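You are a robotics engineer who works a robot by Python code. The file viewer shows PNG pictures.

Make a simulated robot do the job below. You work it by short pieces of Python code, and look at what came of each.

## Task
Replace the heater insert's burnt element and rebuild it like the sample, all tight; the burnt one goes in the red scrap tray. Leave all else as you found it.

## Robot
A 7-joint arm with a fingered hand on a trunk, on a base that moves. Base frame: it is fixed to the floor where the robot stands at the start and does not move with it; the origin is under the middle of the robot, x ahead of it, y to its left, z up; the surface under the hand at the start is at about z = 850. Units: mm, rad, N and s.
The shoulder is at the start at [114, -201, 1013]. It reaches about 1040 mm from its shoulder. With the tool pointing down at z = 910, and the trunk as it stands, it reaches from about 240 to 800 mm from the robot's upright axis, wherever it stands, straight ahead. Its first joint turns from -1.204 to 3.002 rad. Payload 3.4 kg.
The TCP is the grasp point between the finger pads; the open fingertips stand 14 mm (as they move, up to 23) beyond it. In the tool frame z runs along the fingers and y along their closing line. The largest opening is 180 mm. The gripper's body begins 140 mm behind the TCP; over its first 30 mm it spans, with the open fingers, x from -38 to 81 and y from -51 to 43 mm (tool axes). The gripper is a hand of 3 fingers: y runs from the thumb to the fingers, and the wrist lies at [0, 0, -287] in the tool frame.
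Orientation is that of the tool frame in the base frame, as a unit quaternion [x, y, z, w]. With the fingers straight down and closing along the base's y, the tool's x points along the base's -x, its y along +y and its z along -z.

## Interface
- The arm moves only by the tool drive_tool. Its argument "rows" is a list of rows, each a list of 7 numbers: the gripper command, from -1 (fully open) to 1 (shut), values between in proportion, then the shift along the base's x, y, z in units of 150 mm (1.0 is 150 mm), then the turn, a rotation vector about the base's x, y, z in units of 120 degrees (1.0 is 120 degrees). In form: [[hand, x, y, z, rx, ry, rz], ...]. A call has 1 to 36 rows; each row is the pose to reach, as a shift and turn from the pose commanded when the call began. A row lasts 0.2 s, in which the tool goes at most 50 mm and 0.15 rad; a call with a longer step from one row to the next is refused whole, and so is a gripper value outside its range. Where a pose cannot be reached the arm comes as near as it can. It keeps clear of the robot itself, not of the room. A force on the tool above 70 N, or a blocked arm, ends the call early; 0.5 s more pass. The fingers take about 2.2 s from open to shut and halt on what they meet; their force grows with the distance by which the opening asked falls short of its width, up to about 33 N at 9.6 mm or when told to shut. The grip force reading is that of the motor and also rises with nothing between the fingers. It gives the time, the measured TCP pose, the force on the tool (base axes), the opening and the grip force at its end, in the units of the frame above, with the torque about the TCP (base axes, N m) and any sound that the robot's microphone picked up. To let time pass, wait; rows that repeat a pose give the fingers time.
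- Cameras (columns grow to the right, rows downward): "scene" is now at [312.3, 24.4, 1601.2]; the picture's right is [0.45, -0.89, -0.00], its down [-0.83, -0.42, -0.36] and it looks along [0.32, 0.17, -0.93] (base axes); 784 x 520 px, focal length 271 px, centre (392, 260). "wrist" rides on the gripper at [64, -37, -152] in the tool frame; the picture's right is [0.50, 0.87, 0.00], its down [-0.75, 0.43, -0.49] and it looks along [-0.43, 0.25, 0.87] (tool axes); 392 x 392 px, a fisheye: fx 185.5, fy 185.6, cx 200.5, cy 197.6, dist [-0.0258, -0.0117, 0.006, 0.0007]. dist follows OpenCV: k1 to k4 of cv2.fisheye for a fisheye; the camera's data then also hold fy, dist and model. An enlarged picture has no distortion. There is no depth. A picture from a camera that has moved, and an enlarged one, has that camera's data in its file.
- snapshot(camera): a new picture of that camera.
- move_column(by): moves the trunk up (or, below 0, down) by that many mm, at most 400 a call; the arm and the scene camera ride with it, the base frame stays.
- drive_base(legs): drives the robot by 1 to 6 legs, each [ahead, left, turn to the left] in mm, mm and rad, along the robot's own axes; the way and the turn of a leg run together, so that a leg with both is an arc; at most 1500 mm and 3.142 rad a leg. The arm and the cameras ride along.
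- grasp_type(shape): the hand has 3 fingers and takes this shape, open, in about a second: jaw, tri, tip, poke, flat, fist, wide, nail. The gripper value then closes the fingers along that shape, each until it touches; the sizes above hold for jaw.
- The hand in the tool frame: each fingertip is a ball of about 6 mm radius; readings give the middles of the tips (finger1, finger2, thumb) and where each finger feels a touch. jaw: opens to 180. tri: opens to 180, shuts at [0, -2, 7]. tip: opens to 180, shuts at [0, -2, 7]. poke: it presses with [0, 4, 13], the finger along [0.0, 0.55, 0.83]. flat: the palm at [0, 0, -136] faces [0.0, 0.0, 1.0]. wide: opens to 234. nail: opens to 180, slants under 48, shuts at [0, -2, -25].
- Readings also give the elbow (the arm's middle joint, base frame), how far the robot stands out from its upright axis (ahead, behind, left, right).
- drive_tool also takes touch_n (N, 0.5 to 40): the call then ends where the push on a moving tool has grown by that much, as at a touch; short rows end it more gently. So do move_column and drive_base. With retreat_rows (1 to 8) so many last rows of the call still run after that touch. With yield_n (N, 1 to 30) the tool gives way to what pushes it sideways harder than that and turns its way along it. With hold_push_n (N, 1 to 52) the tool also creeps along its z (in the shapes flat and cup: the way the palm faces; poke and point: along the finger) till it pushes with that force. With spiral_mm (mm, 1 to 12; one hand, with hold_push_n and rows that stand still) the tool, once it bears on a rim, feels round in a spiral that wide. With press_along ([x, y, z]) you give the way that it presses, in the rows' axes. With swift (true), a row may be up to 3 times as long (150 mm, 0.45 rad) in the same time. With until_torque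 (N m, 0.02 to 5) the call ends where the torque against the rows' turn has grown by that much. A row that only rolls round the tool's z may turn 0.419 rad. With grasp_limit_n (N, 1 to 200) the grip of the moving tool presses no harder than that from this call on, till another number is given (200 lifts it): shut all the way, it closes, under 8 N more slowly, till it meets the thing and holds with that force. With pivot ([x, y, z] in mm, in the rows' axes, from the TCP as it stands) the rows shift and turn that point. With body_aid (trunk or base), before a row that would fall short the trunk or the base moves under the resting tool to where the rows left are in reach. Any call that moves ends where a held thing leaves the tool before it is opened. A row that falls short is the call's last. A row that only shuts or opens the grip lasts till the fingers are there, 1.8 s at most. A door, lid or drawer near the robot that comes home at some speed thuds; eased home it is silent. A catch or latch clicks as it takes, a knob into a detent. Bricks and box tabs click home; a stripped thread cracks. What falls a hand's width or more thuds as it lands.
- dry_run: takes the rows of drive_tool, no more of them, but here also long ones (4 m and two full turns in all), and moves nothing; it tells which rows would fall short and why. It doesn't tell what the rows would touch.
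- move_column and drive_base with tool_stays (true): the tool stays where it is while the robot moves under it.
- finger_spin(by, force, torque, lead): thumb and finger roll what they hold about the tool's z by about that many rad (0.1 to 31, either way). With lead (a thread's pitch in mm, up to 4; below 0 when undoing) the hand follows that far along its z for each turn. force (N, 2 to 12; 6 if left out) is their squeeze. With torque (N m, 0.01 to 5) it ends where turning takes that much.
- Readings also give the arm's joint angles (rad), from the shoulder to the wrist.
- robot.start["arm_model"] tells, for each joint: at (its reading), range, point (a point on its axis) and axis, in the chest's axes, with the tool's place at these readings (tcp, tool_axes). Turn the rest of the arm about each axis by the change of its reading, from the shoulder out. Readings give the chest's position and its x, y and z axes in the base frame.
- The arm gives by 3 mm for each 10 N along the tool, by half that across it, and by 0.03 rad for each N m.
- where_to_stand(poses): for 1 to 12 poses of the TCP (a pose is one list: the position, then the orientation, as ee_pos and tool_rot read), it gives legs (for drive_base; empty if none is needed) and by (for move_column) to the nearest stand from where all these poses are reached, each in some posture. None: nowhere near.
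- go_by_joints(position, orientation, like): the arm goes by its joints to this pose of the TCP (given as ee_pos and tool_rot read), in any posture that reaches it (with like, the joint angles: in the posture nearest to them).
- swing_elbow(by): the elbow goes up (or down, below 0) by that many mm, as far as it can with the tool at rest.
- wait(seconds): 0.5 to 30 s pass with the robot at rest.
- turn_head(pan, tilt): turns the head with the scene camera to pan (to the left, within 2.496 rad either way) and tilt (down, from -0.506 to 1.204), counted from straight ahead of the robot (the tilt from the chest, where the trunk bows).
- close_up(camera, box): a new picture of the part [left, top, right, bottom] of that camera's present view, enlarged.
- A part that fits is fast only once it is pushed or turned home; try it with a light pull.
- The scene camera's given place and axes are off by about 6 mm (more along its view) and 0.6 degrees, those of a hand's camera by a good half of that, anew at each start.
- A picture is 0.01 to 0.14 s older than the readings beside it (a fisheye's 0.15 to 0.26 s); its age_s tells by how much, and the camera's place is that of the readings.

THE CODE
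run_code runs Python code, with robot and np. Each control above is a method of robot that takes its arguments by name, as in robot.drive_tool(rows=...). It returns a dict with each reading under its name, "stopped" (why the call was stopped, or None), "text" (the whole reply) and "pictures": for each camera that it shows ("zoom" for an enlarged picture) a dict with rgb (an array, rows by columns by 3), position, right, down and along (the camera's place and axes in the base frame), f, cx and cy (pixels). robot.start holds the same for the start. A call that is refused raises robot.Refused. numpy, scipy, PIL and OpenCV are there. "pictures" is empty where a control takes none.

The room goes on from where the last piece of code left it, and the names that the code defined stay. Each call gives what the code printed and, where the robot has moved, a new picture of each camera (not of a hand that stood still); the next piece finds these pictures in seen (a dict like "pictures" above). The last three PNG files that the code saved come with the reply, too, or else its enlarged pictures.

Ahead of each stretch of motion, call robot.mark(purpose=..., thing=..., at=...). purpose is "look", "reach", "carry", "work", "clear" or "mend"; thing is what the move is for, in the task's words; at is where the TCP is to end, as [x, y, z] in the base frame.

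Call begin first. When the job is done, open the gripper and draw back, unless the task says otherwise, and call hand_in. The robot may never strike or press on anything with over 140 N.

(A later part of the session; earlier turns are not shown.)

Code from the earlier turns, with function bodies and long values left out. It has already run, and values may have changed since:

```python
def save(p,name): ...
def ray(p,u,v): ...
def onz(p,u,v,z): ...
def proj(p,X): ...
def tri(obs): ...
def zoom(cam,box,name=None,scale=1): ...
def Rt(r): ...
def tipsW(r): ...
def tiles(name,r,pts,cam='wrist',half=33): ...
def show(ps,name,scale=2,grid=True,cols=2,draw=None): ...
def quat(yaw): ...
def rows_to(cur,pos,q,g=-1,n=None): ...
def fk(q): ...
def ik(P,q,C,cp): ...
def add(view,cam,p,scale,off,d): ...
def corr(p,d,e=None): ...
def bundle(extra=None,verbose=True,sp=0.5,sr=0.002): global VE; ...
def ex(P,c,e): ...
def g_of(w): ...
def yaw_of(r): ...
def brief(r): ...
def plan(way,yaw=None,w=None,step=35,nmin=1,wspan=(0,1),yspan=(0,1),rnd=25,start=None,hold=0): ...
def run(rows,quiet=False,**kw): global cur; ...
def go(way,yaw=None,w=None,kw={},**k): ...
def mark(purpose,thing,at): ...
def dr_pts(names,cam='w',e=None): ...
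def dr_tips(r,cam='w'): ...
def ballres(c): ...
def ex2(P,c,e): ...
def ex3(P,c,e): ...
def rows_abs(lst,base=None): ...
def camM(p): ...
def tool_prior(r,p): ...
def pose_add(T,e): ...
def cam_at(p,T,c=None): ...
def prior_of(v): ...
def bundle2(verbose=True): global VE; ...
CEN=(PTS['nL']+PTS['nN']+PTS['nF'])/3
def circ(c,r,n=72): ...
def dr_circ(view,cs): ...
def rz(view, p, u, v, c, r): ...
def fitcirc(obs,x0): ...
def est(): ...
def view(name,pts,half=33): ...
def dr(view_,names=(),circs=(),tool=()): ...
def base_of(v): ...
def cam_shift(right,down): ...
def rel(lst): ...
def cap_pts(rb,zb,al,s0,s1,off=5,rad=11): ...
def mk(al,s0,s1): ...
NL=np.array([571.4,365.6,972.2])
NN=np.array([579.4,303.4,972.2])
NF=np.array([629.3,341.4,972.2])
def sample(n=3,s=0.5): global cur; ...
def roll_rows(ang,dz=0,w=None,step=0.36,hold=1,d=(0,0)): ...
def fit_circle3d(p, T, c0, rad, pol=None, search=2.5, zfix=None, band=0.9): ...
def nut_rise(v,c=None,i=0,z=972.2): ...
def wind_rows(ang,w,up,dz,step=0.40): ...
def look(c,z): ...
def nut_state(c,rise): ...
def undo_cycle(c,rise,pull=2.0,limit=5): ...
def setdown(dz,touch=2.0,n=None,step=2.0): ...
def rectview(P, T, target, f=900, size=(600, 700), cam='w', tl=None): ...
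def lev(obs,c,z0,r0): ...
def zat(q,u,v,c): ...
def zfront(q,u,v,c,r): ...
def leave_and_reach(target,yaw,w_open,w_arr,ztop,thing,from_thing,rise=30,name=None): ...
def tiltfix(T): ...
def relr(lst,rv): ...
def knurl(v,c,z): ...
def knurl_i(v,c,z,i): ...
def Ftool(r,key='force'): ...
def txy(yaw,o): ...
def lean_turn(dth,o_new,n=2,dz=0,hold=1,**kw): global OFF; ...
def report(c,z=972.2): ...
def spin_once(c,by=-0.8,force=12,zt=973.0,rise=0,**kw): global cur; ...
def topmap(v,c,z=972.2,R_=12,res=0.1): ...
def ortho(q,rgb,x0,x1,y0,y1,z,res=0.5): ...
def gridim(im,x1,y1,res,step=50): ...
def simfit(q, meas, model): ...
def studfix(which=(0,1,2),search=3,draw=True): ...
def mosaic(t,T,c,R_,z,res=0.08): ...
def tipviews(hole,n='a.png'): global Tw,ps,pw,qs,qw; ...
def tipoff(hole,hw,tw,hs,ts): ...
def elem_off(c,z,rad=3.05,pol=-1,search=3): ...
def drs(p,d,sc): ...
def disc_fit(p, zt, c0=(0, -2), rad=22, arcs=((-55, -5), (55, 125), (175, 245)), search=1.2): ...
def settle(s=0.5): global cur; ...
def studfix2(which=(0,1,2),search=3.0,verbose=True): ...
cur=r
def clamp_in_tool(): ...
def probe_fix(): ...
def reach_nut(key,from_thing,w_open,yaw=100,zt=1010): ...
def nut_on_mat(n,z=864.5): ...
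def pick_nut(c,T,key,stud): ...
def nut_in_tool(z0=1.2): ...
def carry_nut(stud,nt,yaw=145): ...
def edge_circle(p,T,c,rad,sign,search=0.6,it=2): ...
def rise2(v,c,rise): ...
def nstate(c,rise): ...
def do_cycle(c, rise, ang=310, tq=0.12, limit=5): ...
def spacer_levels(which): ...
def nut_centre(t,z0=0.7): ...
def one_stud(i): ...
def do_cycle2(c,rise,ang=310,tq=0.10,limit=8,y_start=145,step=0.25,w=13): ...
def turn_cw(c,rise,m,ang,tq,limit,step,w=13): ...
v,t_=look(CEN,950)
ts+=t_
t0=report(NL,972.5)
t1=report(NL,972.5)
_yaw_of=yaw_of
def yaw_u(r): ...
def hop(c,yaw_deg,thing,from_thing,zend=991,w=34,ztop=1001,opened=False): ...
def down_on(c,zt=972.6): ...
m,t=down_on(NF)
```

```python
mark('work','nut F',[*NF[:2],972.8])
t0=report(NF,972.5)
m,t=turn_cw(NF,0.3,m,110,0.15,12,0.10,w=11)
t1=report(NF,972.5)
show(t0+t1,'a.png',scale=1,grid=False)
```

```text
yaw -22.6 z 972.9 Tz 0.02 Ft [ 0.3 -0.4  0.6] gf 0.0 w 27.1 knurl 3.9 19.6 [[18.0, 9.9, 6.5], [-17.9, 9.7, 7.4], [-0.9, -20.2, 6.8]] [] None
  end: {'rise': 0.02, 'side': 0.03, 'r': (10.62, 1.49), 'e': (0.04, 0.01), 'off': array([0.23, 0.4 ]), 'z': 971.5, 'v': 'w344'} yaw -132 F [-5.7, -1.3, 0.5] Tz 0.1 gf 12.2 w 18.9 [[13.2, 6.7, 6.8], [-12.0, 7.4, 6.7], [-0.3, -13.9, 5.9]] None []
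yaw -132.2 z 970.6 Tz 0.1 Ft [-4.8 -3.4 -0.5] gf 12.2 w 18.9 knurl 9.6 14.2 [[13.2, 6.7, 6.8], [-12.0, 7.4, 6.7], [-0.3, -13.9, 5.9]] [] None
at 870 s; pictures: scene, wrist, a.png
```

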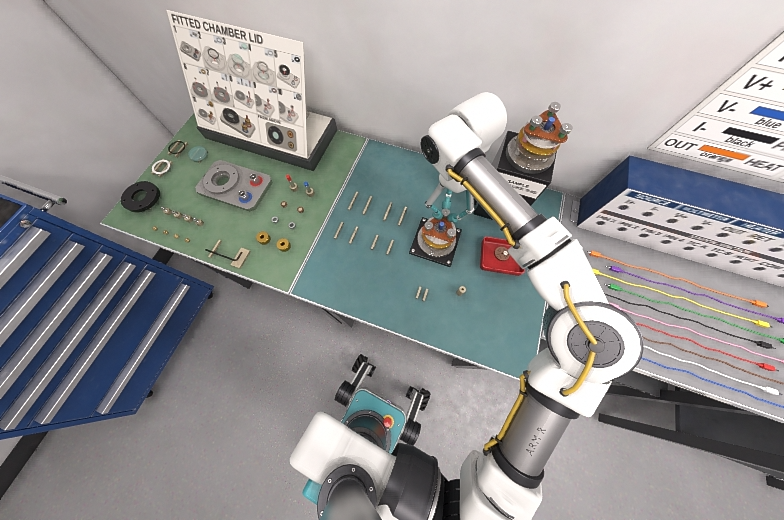

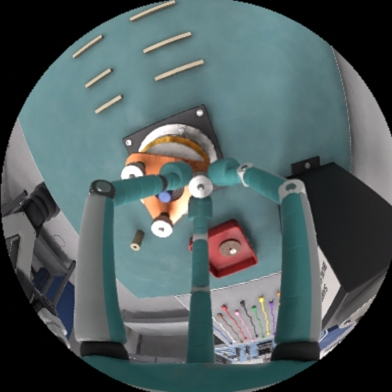

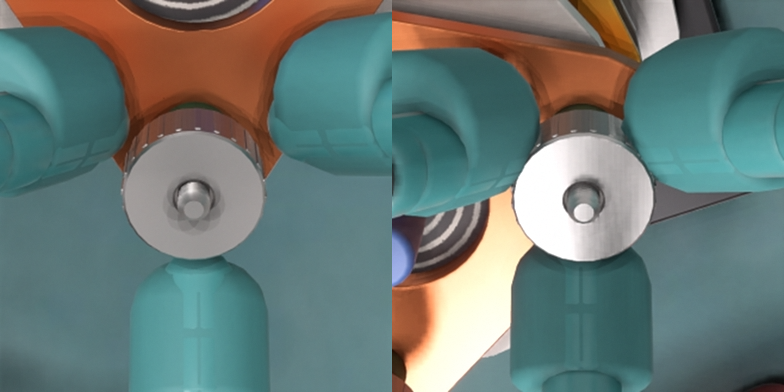

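```python
hop(NN,0,'nut N','nut F')
m,t=down_on(NN,973.0)
show(t,'a.png',scale=1,grid=False)
```

```text
t 877.1 pos [580.5, 302.8, 992.8] yaw 0.0 tilt [-4.  2.] F [-0.1, 1.0, 0.0] T [-0.03, 0.03, 0.0] w 34.6 gf 0.0 stop None
    mean force: [0.02, 0.39, -0.23]
    fingertips: [[19.9, 10.8, 6.4], [-19.7, 10.3, 6.9], [0.8, -22.8, 6.9]]
    joints allow a turn about the tool's z of: [3.84, -2.793]
{'rise': 0.31, 'side': 0.0, 'r': (10.73, 1.48), 'e': (0.09, 0.01), 'off': array([-0.93, -0.48]), 'z': 992.5, 'v': 'w346'}
{'rise': 0.22, 'side': 0.0, 'r': (10.84, 1.49), 'e': (0.11, 0.01), 'off': array([-0.8, -0.2]), 'z': 972.3, 'v': 'w347'} [0.2, -0.1, -0.1]
at 879 s; pictures: scene, wrist, a.png
```

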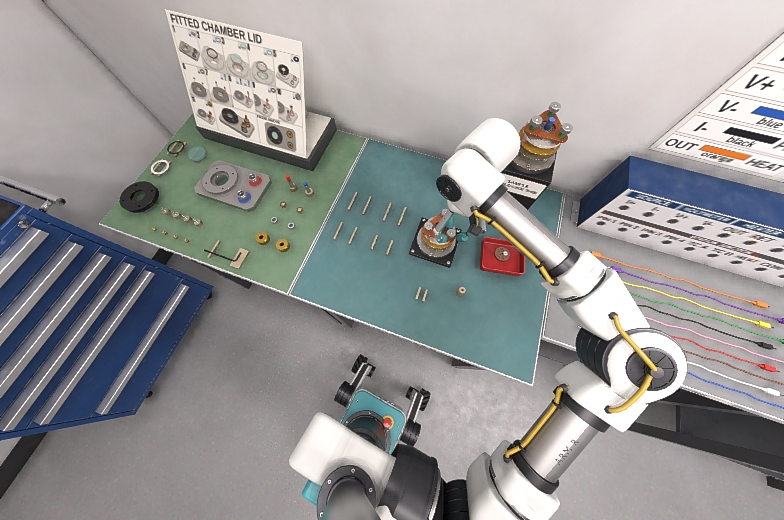

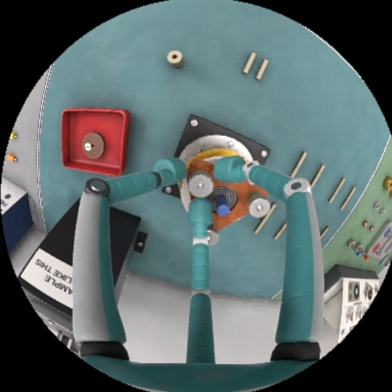

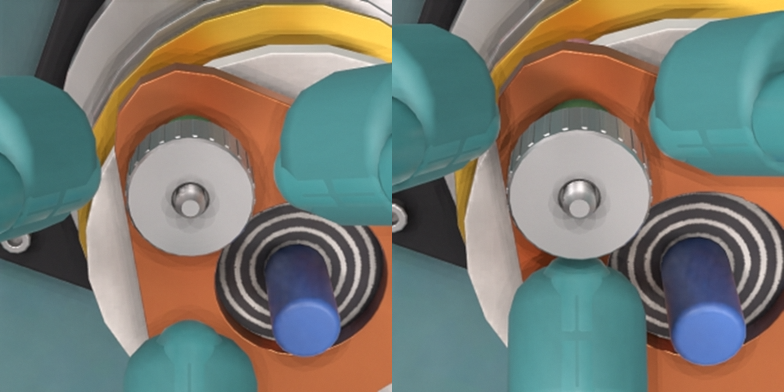

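```python
mark('work','nut N',[*NN[:2],972.5])
t0=report(NN,972.7)
m,t=turn_cw(NN,0.5,m,150,0.19,12,0.10,w=11)
t1=report(NN,972.5)
show(t0+t1,'a.png',scale=1,grid=False)
```

```text
yaw 0.0 z 972.7 Tz -0.01 Ft [-0.2 -0.1  0.1] gf 0.1 w 26.6 knurl 10.4 25.2 [[19.0, 10.2, 7.3], [-18.1, 10.3, 8.1], [-0.5, -20.2, 7.8]] [] None
  end: {'rise': 0.28, 'side': -0.0, 'r': (10.62, 1.49), 'e': (0.02, 0.01), 'off': array([1.46, 0.44]), 'z': 971.2, 'v': 'w349'} yaw -124 F [-2.1, -1.0, -0.1] Tz 0.15 gf 11.4 w 18.4 [[13.1, 7.7, 6.7], [-11.7, 5.9, 7.5], [1.4, -13.1, 5.6]] stopped in row 29: the torque grew by the amount asked; the commanded pose is now the measured one []
yaw -124.2 z 971.5 Tz 0.15 Ft [-2.  -1.2  0.1] gf 11.4 w 18.4 knurl 7.8 15.8 [[13.1, 7.7, 6.7], [-11.7, 5.9, 7.5], [1.4, -13.1, 5.6]] [] stopped in row 29: the torque grew by the amount asked; the commanded pose is now the measured one
at 887 s; pictures: scene, wrist, a.png
```

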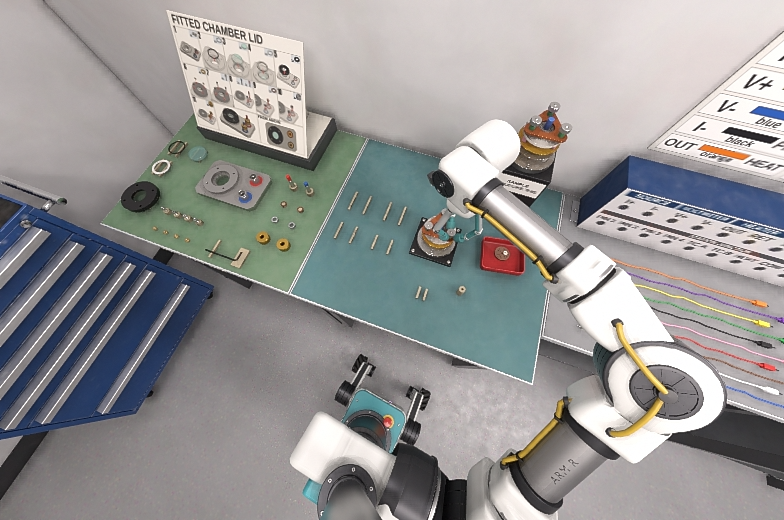

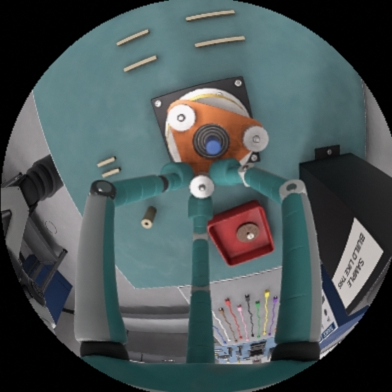

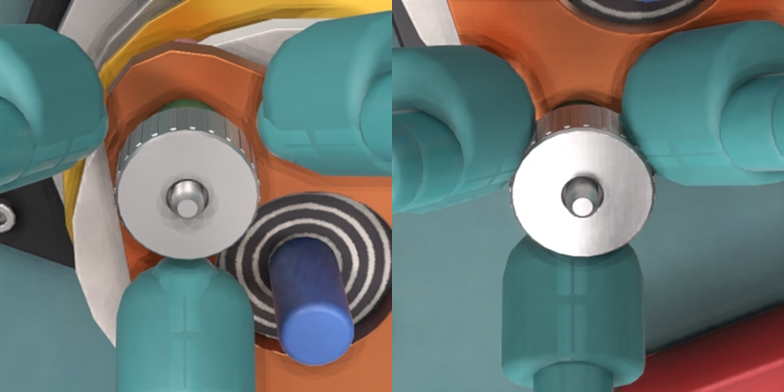

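```python
run(roll_rows(np.radians(-40),-0.05,w=11,hold=3,step=0.06,d=(0.4,0.1)),grasp_limit_n=14,until_torque=0.11)
t1=report(NN,972.5)
ts=[]
for nm,c_ in (('L',NL),('N',NN),('F',NF)):
    m_,t_=nstate(c_,0.3); print(nm,m_); ts+=t_
show(t1+ts,'a.png',scale=1,grid=False)
```

```text
t 892.5 pos [580.3, 303.9, 971.8] yaw -163.9 tilt [-1.7 11.9] F [4.6, 3.9, -0.1] T [0.03, -0.01, 0.25] w 18.0 gf 13.8 stop None
    mean force: [4.08, 3.67, 0.13]
    fingertips: [[13.0, 4.9, 5.9], [-13.8, 5.6, 6.9], [1.4, -13.1, 5.6]]
    touch: [[8.7, 3.9, 5.1], [-11.0, 3.6, 6.9], [-0.1, -10.1, 6.8]]
    joints allow a turn about the tool's z of: [0.873, -5.585]
yaw -163.9 z 971.8 Tz 0.25 Ft [ 5.5 -2.5  0.1] gf 13.8 w 18.0 knurl 3.5 6.9 [[13.0, 4.9, 5.9], [-13.8, 5.6, 6.9], [1.4, -13.1, 5.6]] [] None
L {'rise': 0.13, 'side': -0.0, 'r': (10.65, 1.5), 'e': (0.01, 0.01), 'off': array([-8.7 , 62.09]), 'z': 971.4, 'v': 'w352'}
N {'rise': 0.31, 'side': 0.02, 'r': (10.7, 1.5), 'e': (0.02, 0.01), 'off': array([-0.73, -0.35]), 'z': 971.4, 'v': 'w353'}
F {'rise': 0.22, 'side': 0.02, 'r': (10.66, 1.5), 'e': (0.02, 0.01), 'off': array([49.31, 37.85]), 'z': 971.4, 'v': 'w354'}
at 893 s; pictures: scene, wrist, a.png
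```

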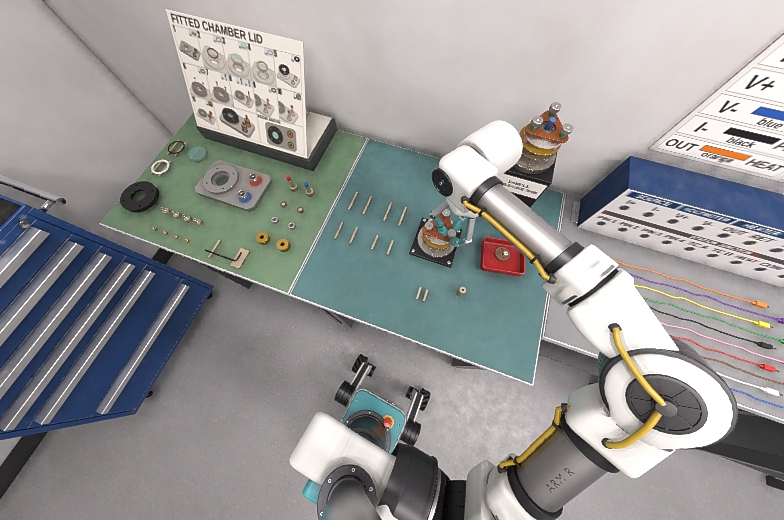

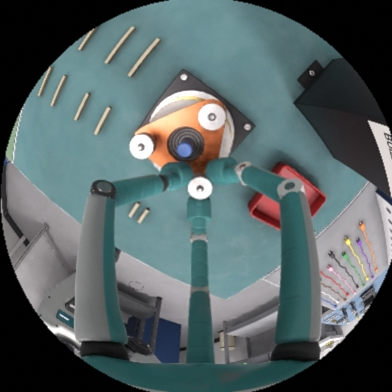

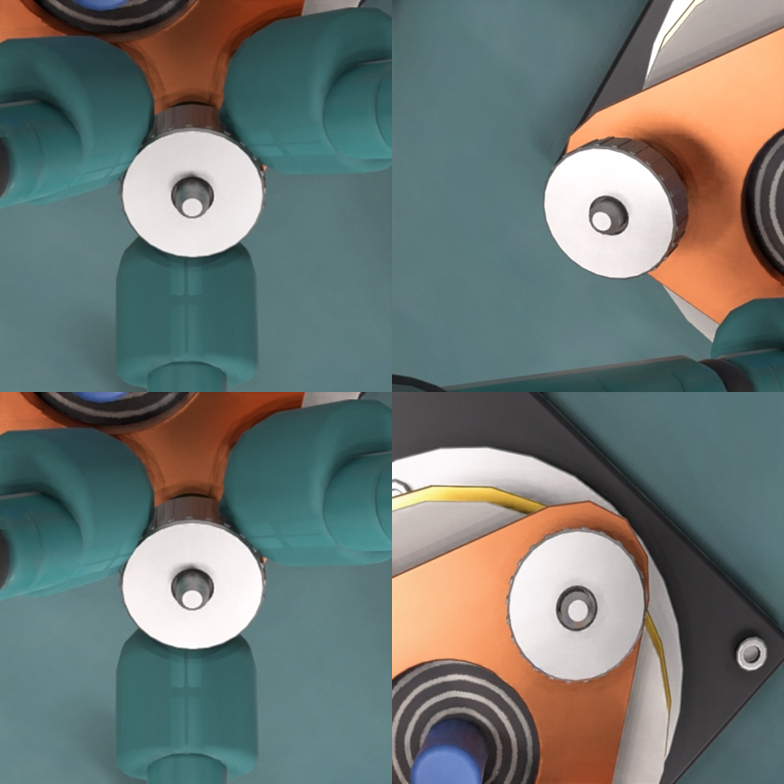

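```python
run(roll_rows(np.radians(-14),0,w=11,hold=3,step=0.05,d=(-0.3,-0.2)),grasp_limit_n=15,until_torque=0.06)
t1=report(NN,972.5)
m_,t_=nstate(NN,0.3); print(m_)
show(t1,'a.png',scale=1.5,grid=False,cols=1)
```

```text
t 896.1 pos [580.3, 303.9, 971.7] yaw -177.6 tilt [ 1.8 10. ] F [5.0, 2.3, -0.2] T [0.02, -0.01, 0.26] w 17.8 gf 14.9 stop None
    mean force: [5.35, 1.9, 0.19]
    fingertips: [[13.0, 4.9, 5.9], [-13.6, 7.6, 7.1], [1.4, -13.1, 5.6]]
    touch: [[9.4, 3.8, 5.7], [-11.3, 4.3, 7.3], [-0.6, -8.7, 5.1]]
    joints allow a turn about the tool's z of: [0.698, -5.934]
yaw -177.6 z 971.7 Tz 0.26 Ft [ 5.1 -2.1  0.2] gf 14.9 w 17.8 knurl 6.8 10.5 [[13.0, 4.9, 5.9], [-13.6, 7.6, 7.1], [1.4, -13.1, 5.6]] [] None
{'rise': 0.25, 'side': 0.03, 'r': (10.74, 1.5), 'e': (0.03, 0.01), 'off': array([-0.96, -0.51]), 'z': 971.9, 'v': 'w356'}
at 896 s; pictures: scene, wrist, a.png
```

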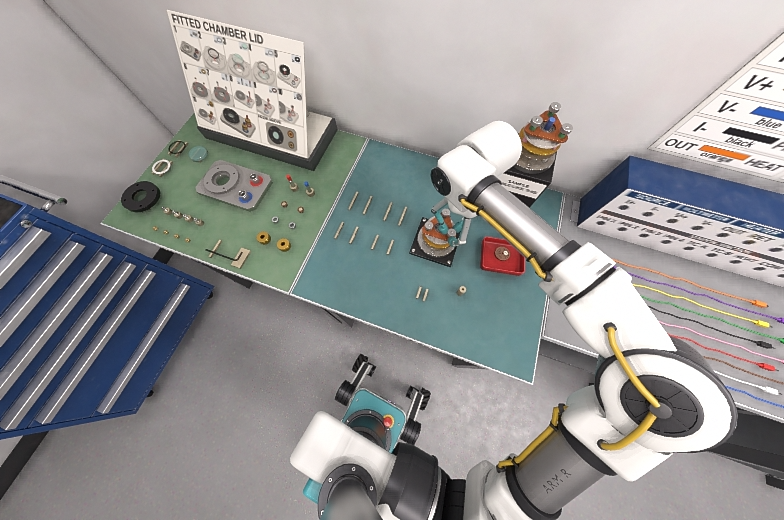

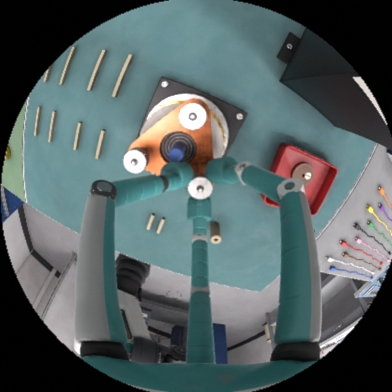

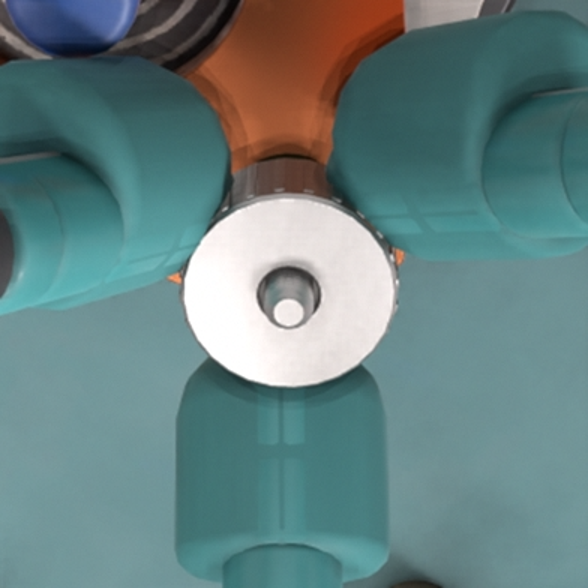

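```python
run(roll_rows(np.radians(-22),-0.04,w=11,hold=3,step=0.05,d=(-0.6,-0.3)),grasp_limit_n=16,until_torque=0.07)
t1=report(NN,972.5)
m_,t_=nstate(NN,0.3); print(m_)
show(t1,'a.png',scale=1.5,grid=False,cols=1)
```

```text
t 898.6 pos [581.8, 303.1, 972.5] yaw 159.9 tilt [5.  5.2] F [6.2, 1.6, -0.1] T [0.02, -0.03, 0.25] w 18.8 gf 16.1 stop None
    mean force: [6.13, 2.63, 0.1]
    fingertips: [[13.0, 4.9, 5.9], [-13.0, 5.7, 7.2], [1.4, -13.1, 5.6]]
    touch: [[9.1, 4.1, 6.5], [-10.6, 3.7, 7.8], [-0.3, -10.0, 5.9]]
    joints allow a turn about the tool's z of: [0.349, -6.283]
yaw 159.9 z 972.5 Tz 0.25 Ft [ 5.3 -3.6  0.1] gf 16.1 w 18.8 knurl 13.4 12.8 [[13.0, 4.9, 5.9], [-13.0, 5.7, 7.2], [1.4, -13.1, 5.6]] [] None
{'rise': 0.19, 'side': 0.04, 'r': (10.75, 1.52), 'e': (0.03, 0.01), 'off': array([-1.16,  0.55]), 'z': 972.2, 'v': 'w358'}
at 899 s; pictures: scene, wrist, a.png
```

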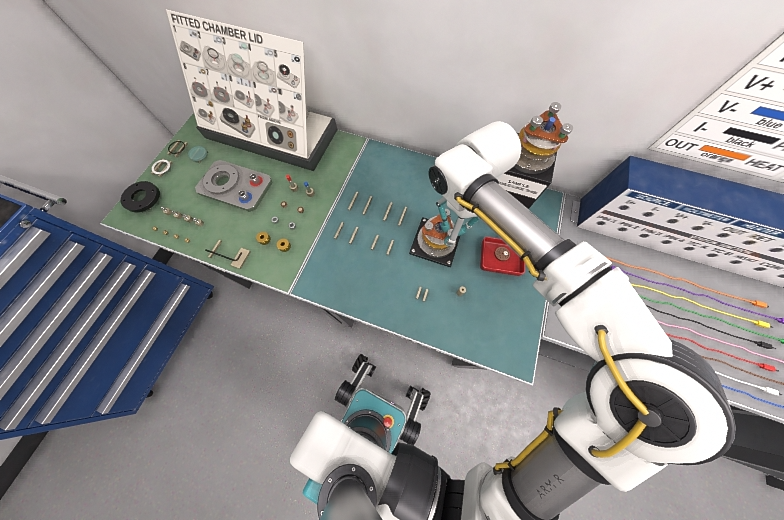

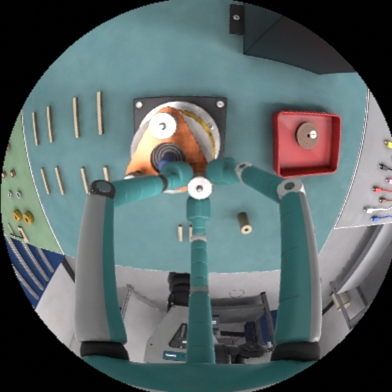

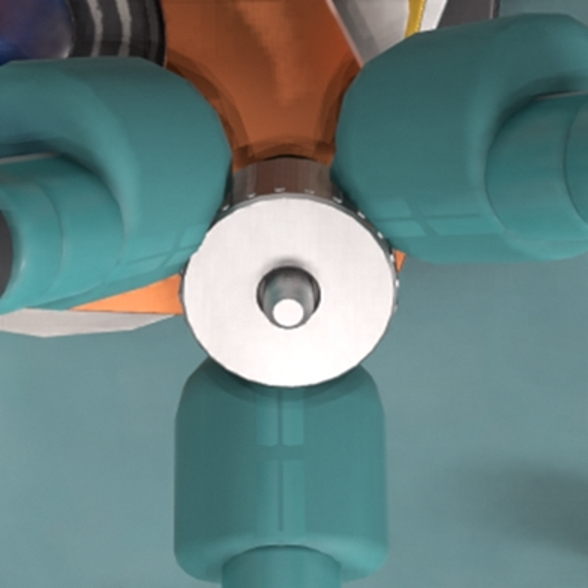

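```python
hop(NL,-40,'nut L','nut N')
m,t=down_on(NL,972.6)
show(t,'a.png',scale=1,grid=False)
```

```text
t 907.6 pos [569.0, 365.9, 989.5] yaw -40.0 tilt [-6.3  0.2] F [0.3, -0.5, -0.1] T [-0.02, 0.0, 0.01] w 33.3 gf 0.1 stop None
    mean force: [-0.15, -0.23, -0.11]
    fingertips: [[20.0, 11.2, 8.6], [-19.9, 10.1, 7.2], [0.1, -22.9, 7.0]]
    joints allow a turn about the tool's z of: [2.967, -3.491]
{'rise': -0.13, 'side': -0.09, 'r': (10.84, 1.49), 'e': (0.12, 0.01), 'off': array([ 3.17, -0.72]), 'z': 989.6, 'v': 'w359'}
{'rise': -0.32, 'side': -0.14, 'r': (10.9, 1.49), 'e': (0.08, 0.01), 'off': array([0.93, 0.92]), 'z': 972.3, 'v': 'w360'} [0.4, 0.2, -0.5]
at 910 s; pictures: scene, wrist, a.png
```

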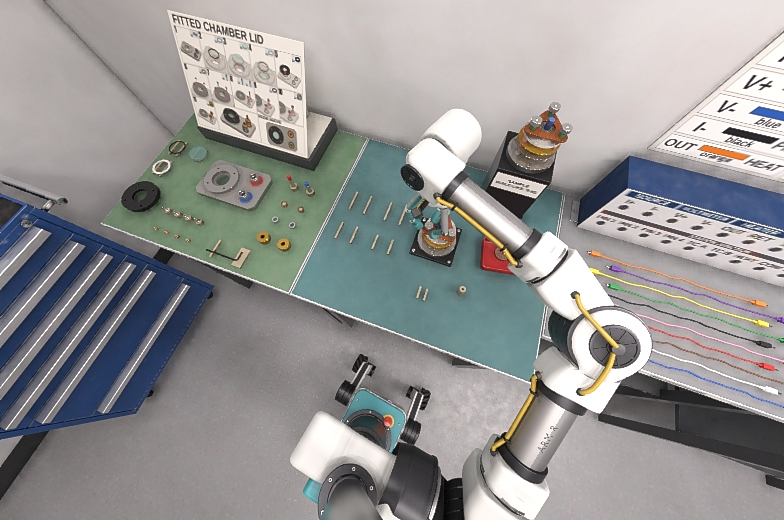

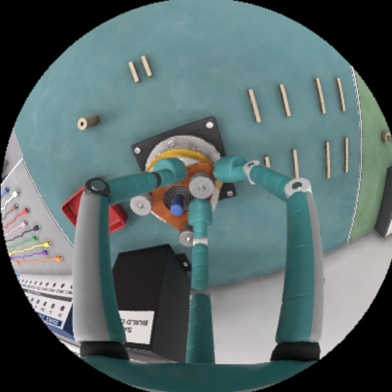

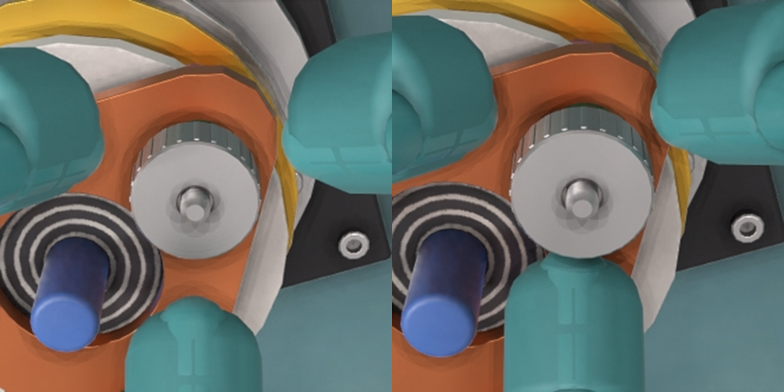

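```python
mark('work','nut L',[*NL[:2],972.3])
t0=report(NL,972.4)
m,t=turn_cw(NL,0.2,m,60,0.26,15,0.08,w=11)
t1=report(NL,972.3)
show(t0+t1,'a.png',scale=1,grid=False)
```

```text
yaw -40.1 z 972.4 Tz -0.01 Ft [-0.2  0.4  0.5] gf 0.1 w 26.8 knurl 2.3 22.5 [[17.4, 11.0, 8.2], [-18.6, 10.3, 7.9], [0.0, -19.6, 8.3]] [] None
  end: {'rise': 0.06, 'side': 0.07, 'r': (10.67, 1.49), 'e': (0.06, 0.01), 'off': array([ 0.35, -0.84]), 'z': 972.0, 'v': 'w362'} yaw -100 F [-1.4, 2.7, -0.4] Tz 0.07 gf 14.6 w 18.5 [[12.1, 7.1, 6.7], [-13.1, 6.8, 7.2], [-0.1, -13.0, 6.3]] None []
yaw -100.1 z 972.1 Tz 0.07 Ft [ 2.4 -1.8  0.4] gf 14.6 w 18.5 knurl 0.7 13.2 [[12.1, 7.1, 6.7], [-13.1, 6.8, 7.2], [-0.1, -13.0, 6.3]] [] None
at 915 s; pictures: scene, wrist, a.png
```

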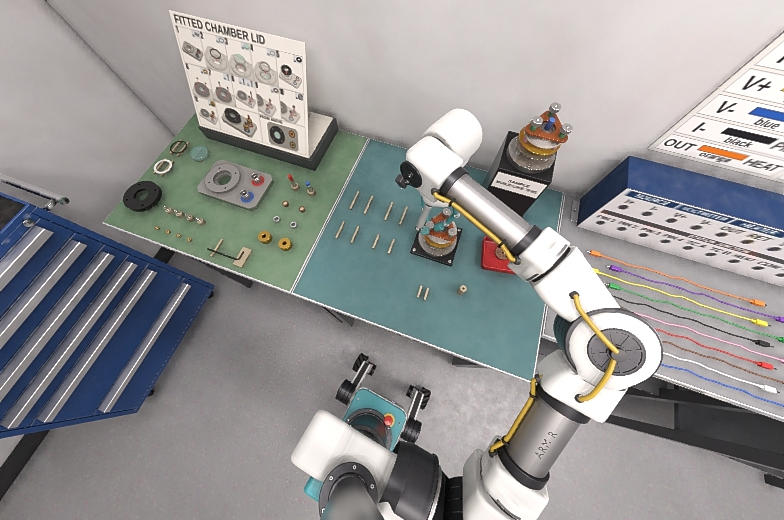

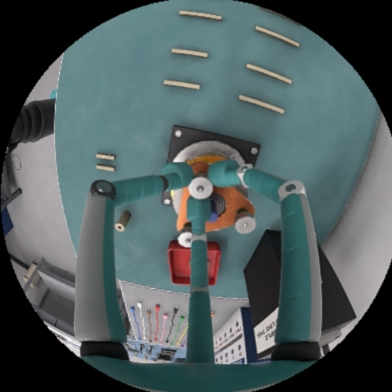

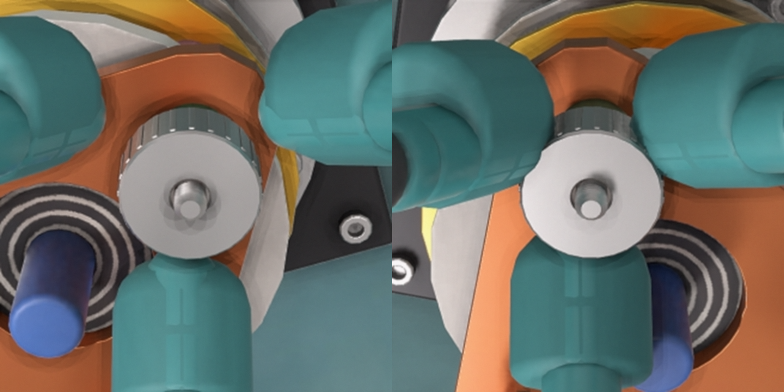

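```python
run(roll_rows(np.radians(-70),-0.15,w=11,hold=3,step=0.08,d=(0.2,-0.5)),grasp_limit_n=15,until_torque=0.18)
t1=report(NL,972.2)
ts=[]
for nm,c_ in (('L',NL),('N',NN),('F',NF)):
    m_,t_=nstate(c_,0.1); print(nm,m_); ts+=t_
show(t1+ts,'a.png',scale=1,grid=False)
```

```text
t 925.0 pos [567.8, 363.3, 973.1] yaw -169.9 tilt [-4.7  7.6] F [-11.3, -2.7, 0.0] T [0.03, 0.07, 0.03] w 14.7 gf 12.8 stop None
    mean force: [-10.54, -2.18, -0.18]
    fingertips: [[-5.6, 7.4, 0.7], [-9.3, 2.6, 5.0], [0.4, -14.7, 7.4]]
    touch: [[-3.8, 6.1, 4.2], [-5.6, 2.5, 5.3], [0.4, -9.7, 6.5]]
    joints allow a turn about the tool's z of: [0.698, -5.76]
yaw -169.9 z 973.1 Tz 0.03 Ft [-11.6   0.7   0. ] gf 12.8 w 14.7 knurl 7.4 4.8 [[-5.6, 7.4, 0.7], [-9.3, 2.6, 5.0], [0.4, -14.7, 7.4]] [] None
L {'rise': -0.03, 'side': 0.4, 'r': (10.91, 1.5), 'e': (0.1, 0.01), 'off': array([4.77, 2.15]), 'z': 972.8, 'v': 'w365'}
N {'rise': 0.24, 'side': 0.03, 'r': (10.78, 1.57), 'e': (0.03, 0.02), 'off': array([ 12.85, -60.2 ]), 'z': 972.8, 'v': 'w366'}
F {'rise': -0.04, 'side': 0.05, 'r': (10.72, 1.51), 'e': (0.04, 0.01), 'off': array([ 62.81, -22.22]), 'z': 972.8, 'v': 'w367'}
at 927 s; pictures: scene, wrist, a.png
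```

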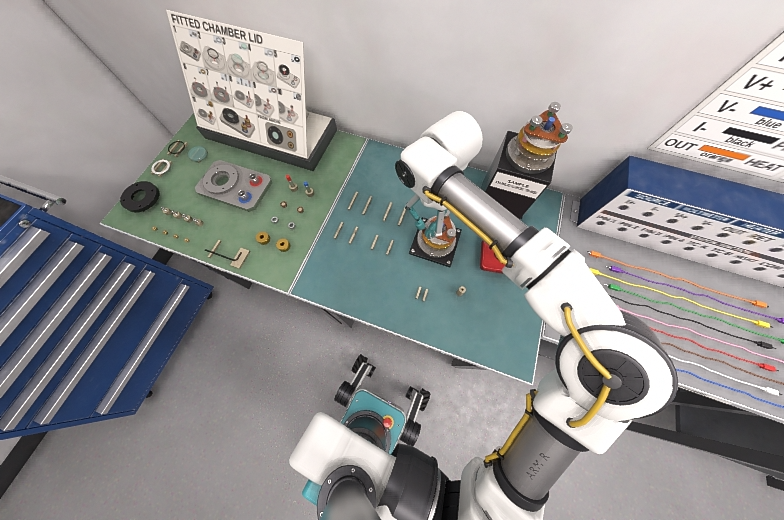

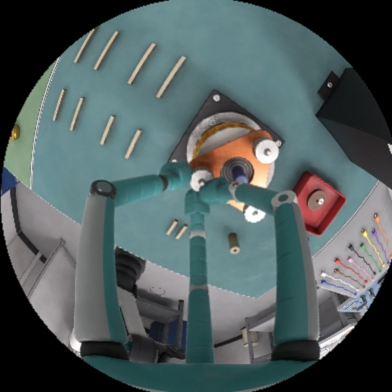

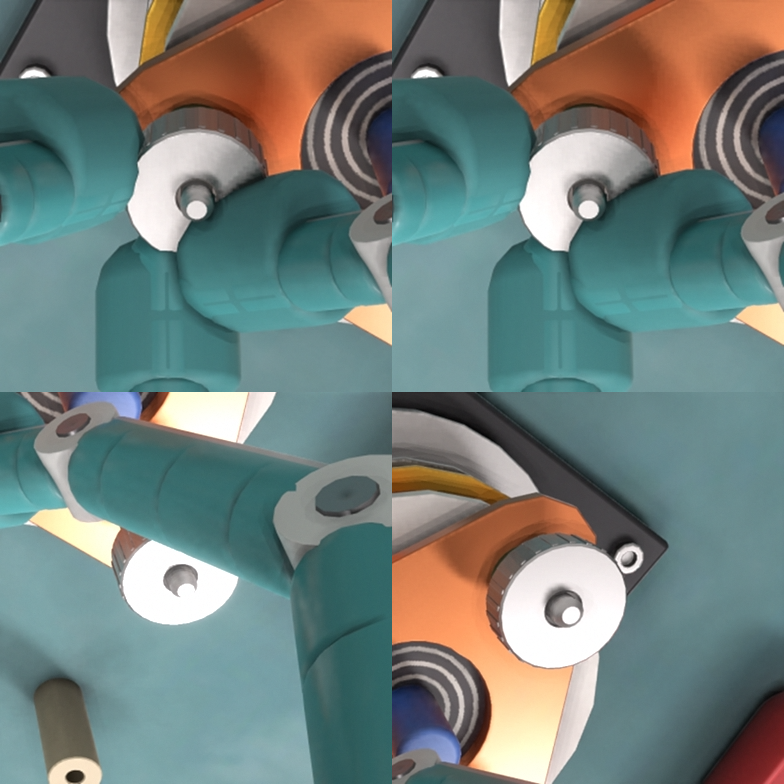

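```python
mark('mend','nut L',[*NL[:2],972.8])
run(rel([(34,(0,0,0)),(34,(0,0,0)),(34,(0,0,0)),(34,(0,0,0))]))
t1=report(NL,972.2)
ts=[]
for nm,c_ in (('L',NL),('N',NN),('F',NF)):
    m_,t_=nstate(c_,0.1); print(nm,m_); ts+=t_
v,t_=look(CEN,960)
show(t_+ts,'a.png',scale=1,grid=False)
```

```text
t 929.8 pos [565.6, 362.8, 973.8] yaw -169.9 tilt [-6.9  9.4] F [-0.4, 0.0, -0.5] T [-0.03, 0.03, 0.01] w 35.6 gf 0.1 stop None
    mean force: [-1.02, 0.03, -0.07]
    fingertips: [[21.4, 11.3, 7.8], [-19.7, 10.6, 6.8], [0.2, -23.8, 7.6]]
    joints allow a turn about the tool's z of: [0.698, -5.76]
yaw -169.9 z 973.8 Tz 0.01 Ft [-0.4 -0.1  0.5] gf 0.1 w 35.6 knurl 6.0 7.2 [[21.4, 11.3, 7.8], [-19.7, 10.6, 6.8], [0.2, -23.8, 7.6]] [] None
L {'rise': -0.11, 'side': -0.01, 'r': (10.68, 1.5), 'e': (0.02, 0.0), 'off': array([5.6 , 2.38]), 'z': 973.1, 'v': 'w369'}
N {'rise': 0.28, 'side': 0.01, 'r': (10.72, 1.49), 'e': (0.02, 0.02), 'off': array([ 13.66, -59.93]), 'z': 973.1, 'v': 'w370'}
F {'rise': -0.07, 'side': 0.05, 'r': (10.71, 1.5), 'e': (0.04, 0.01), 'off': array([ 63.68, -21.89]), 'z': 973.1, 'v': 'w371'}
at 932 s; pictures: scene, wrist, a.png
```

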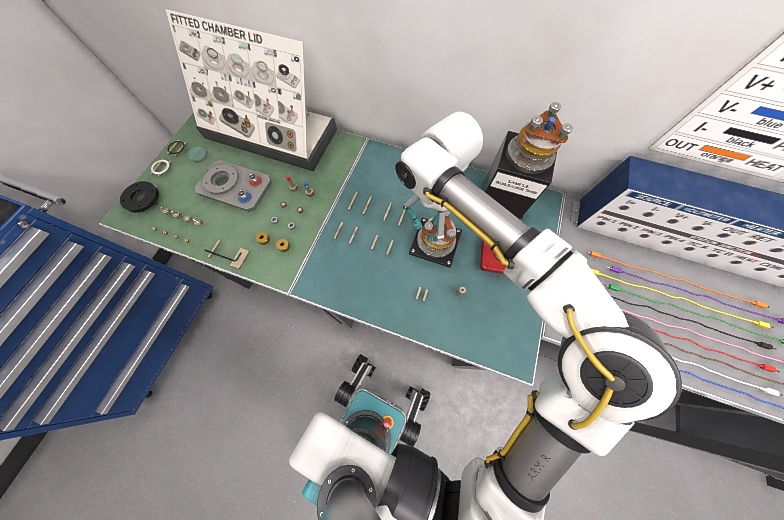

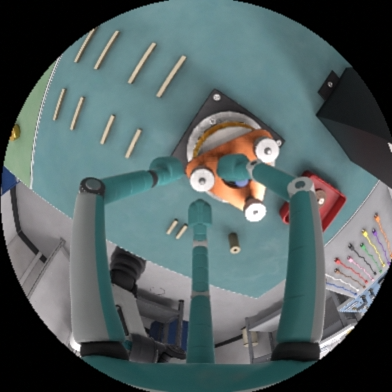

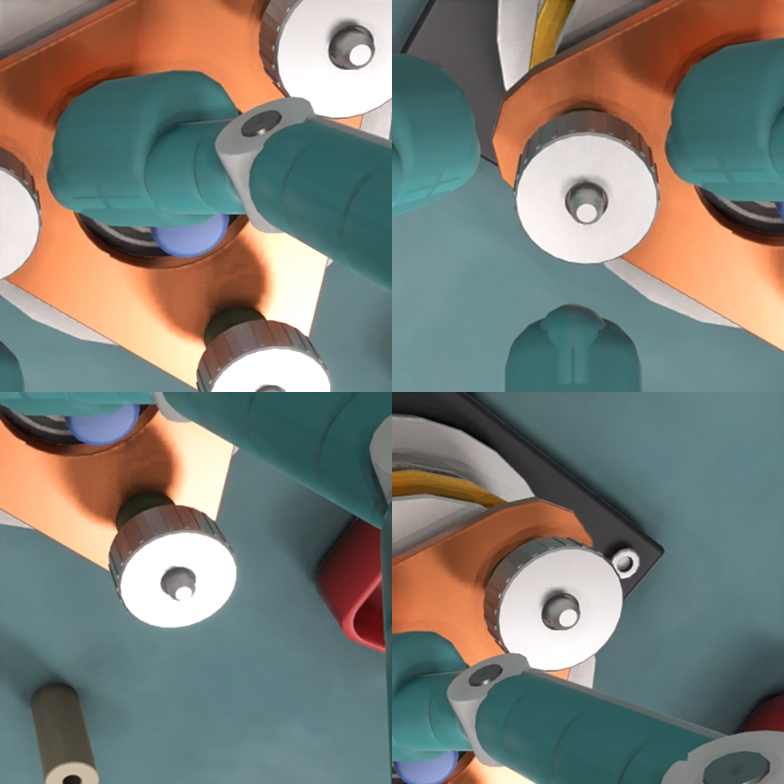

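```python
mark('reach','nut L',[*NL[:2],972.5])
d=np.array([5.6,2.4,-0.5])
rows=rel([(32,d*0.5),(28,d)])
ang=np.radians(-10)-yaw_u(cur)
rr=roll_rows(ang,0,w=27,step=0.36,hold=3)
for r_ in rr: r_[1]+=d[0]/150; r_[2]+=d[1]/150; r_[3]+=d[2]/150
run(rows+rr)
t1=report(NL,972.1)
m,t=nstate(NL,0.0); print(m)
show(t,'a.png',scale=1.5,grid=False,cols=1)
```

```text
t 934.4 pos [577.1, 367.2, 971.8] yaw -10.2 tilt [ -0.9 -10. ] F [0.3, 0.1, 0.1] T [0.02, 0.04, -0.03] w 27.7 gf 0.0 stop None
    mean force: [0.15, -0.13, -0.01]
    fingertips: [[18.0, 10.3, 6.8], [-16.9, 9.7, 7.0], [0.4, -20.0, 6.7]]
    joints allow a turn about the tool's z of: [3.491, -2.967]
yaw -10.2 z 971.8 Tz -0.03 Ft [-0.3  0.2 -0.1] gf 0.0 w 27.7 knurl 5.7 19.4 [[18.0, 10.3, 6.8], [-16.9, 9.7, 7.0], [0.4, -20.0, 6.7]] [] None
{'rise': -0.66, 'side': 0.11, 'r': (10.94, 1.5), 'e': (0.09, 0.01), 'off': array([-5.79, -1.97]), 'z': 972.5, 'v': 'w374'}
at 935 s; pictures: scene, wrist, a.png
```

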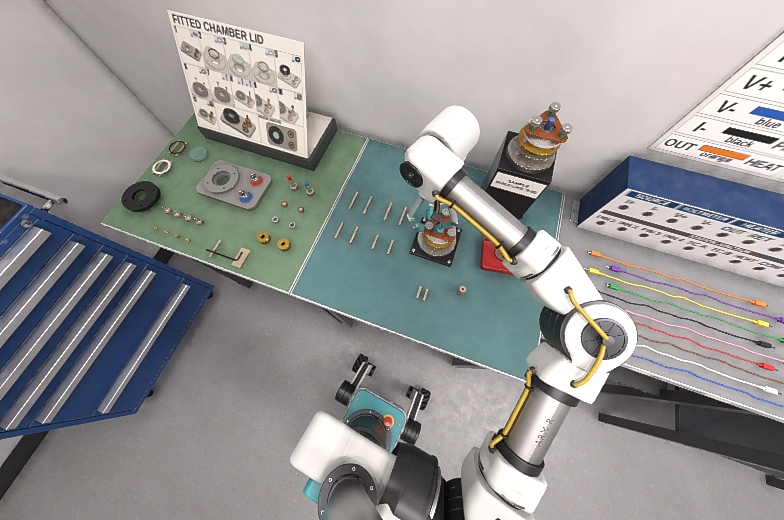

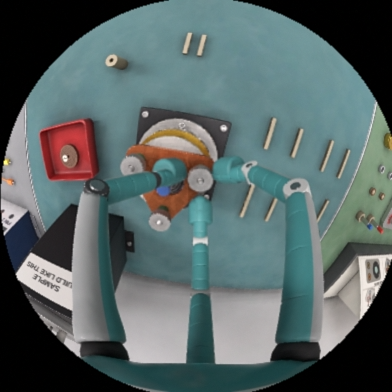

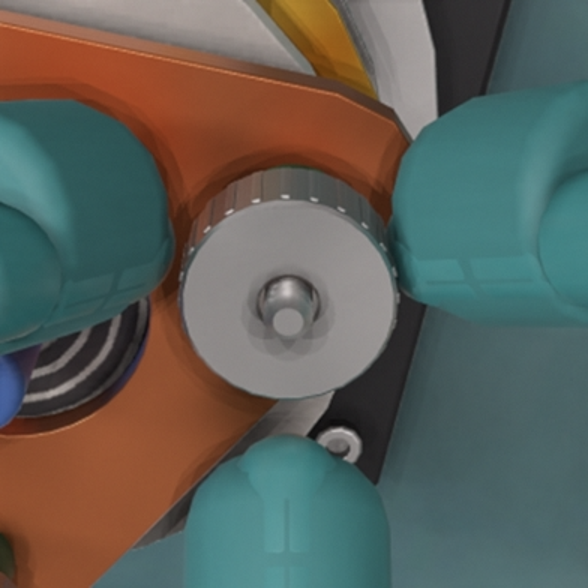

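```python
d=np.array([-5.6,-2.0,0.2])
run(rel([(27,d*0.5),(27,d),(27,d),(27,d),(27,d)]))
m,t=nstate(NL,0.0); print(m)
```

```text
t 939.5 pos [571.3, 364.8, 973.0] yaw -10.4 tilt [-2.7 -7.8] F [-0.1, 0.0, -1.2] T [0.02, 0.02, -0.03] w 27.7 gf 0.1 stop None
    mean force: [0.04, -0.11, 0.19]
    fingertips: [[18.0, 10.3, 6.8], [-16.9, 9.7, 7.0], [0.4, -20.0, 6.7]]
    joints allow a turn about the tool's z of: [3.491, -2.967]
{'rise': -0.43, 'side': 0.13, 'r': (10.95, 1.51), 'e': (0.09, 0.01), 'off': array([0.86, 1.24]), 'z': 973.1, 'v': 'w375'}
at 940 s; pictures: scene, wrist, 1897_zoom.png
```

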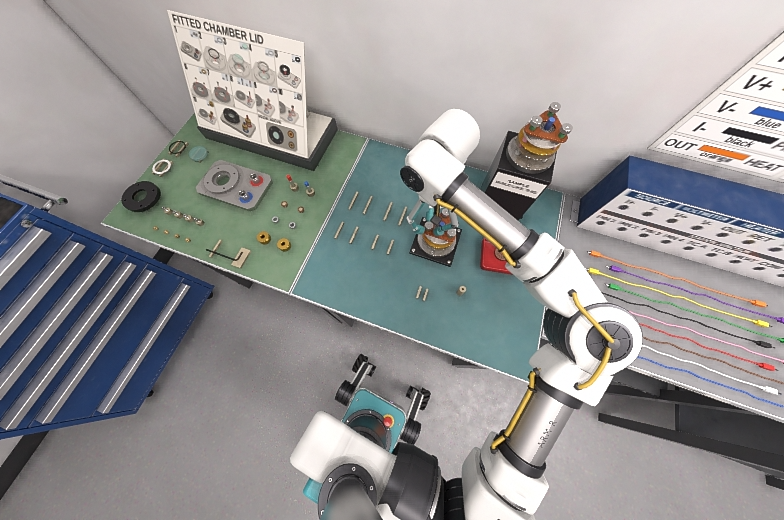

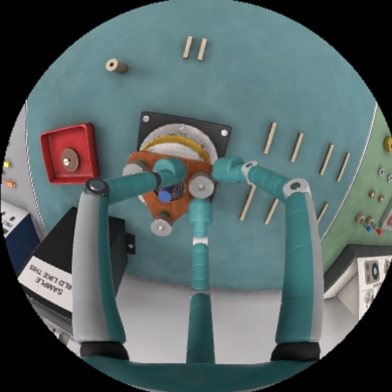

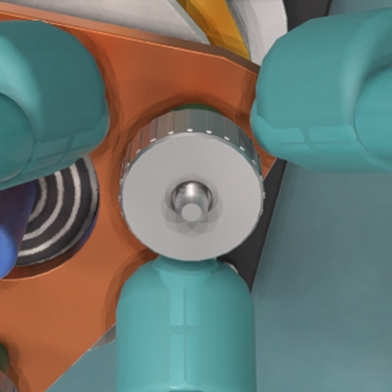

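```python
mark('work','nut L',[*NL[:2],972.8])
t0=report(NL,972.1)
m,t=turn_cw(NL,0.0,m,50,0.24,12,0.08,w=11)
t1=report(NL,972.1)
show(t0+t1,'a.png',scale=1,grid=False)
```

```text
yaw -10.4 z 973.0 Tz -0.03 Ft [ 0.1 -0.   1.2] gf 0.1 w 27.7 knurl 5.8 22.1 [[18.0, 10.3, 6.8], [-16.9, 9.7, 7.0], [0.4, -20.0, 6.7]] [] None
  end: {'rise': -0.62, 'side': 0.08, 'r': (10.88, 1.49), 'e': (0.11, 0.01), 'off': array([0.13, 0.28]), 'z': 972.8, 'v': 'w377'} yaw -60 F [0.6, -3.1, -0.5] Tz 0.03 gf 12.3 w 17.9 [[12.9, 7.2, 7.6], [-13.3, 1.0, 7.1], [0.0, -12.6, 5.7]] None []
yaw -60.4 z 973.0 Tz 0.03 Ft [-3.  -1.   0.5] gf 12.3 w 17.9 knurl 14.3 22.0 [[12.9, 7.2, 7.6], [-13.3, 1.0, 7.1], [0.0, -12.6, 5.7]] [] None
at 946 s; pictures: scene, wrist, a.png
```

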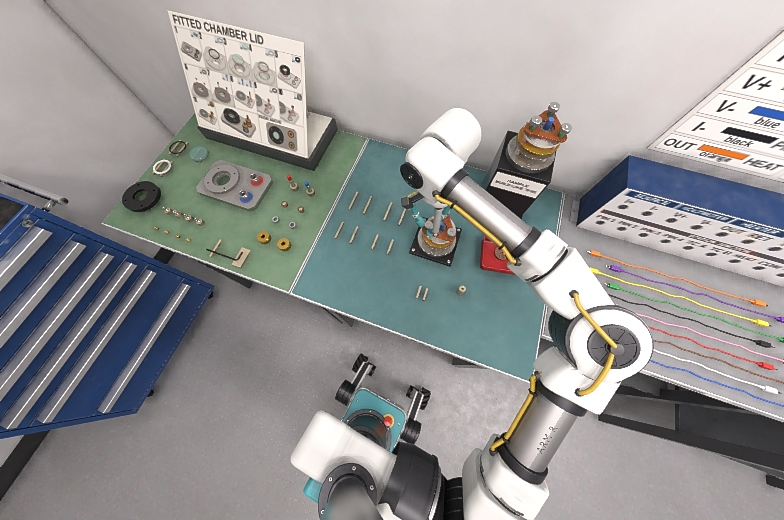

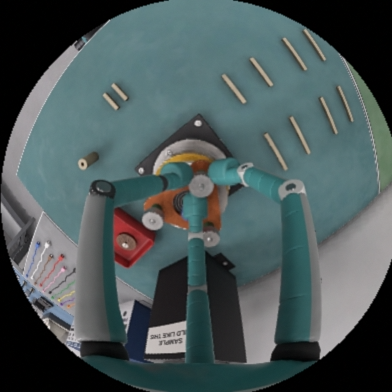

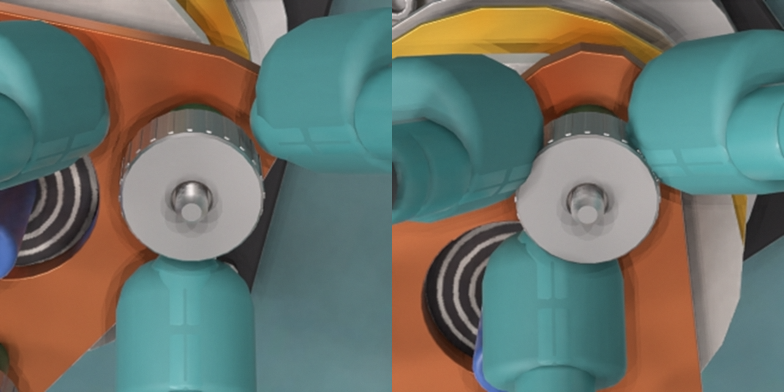

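```python
a=zoom('scene',[417,212,459,247],'b.png',scale=1.5)
c=zoom('wrist',[135,150,235,255],'c.png',scale=2.5)
```

```text
at 950 s; pictures: b.png, c.png
```

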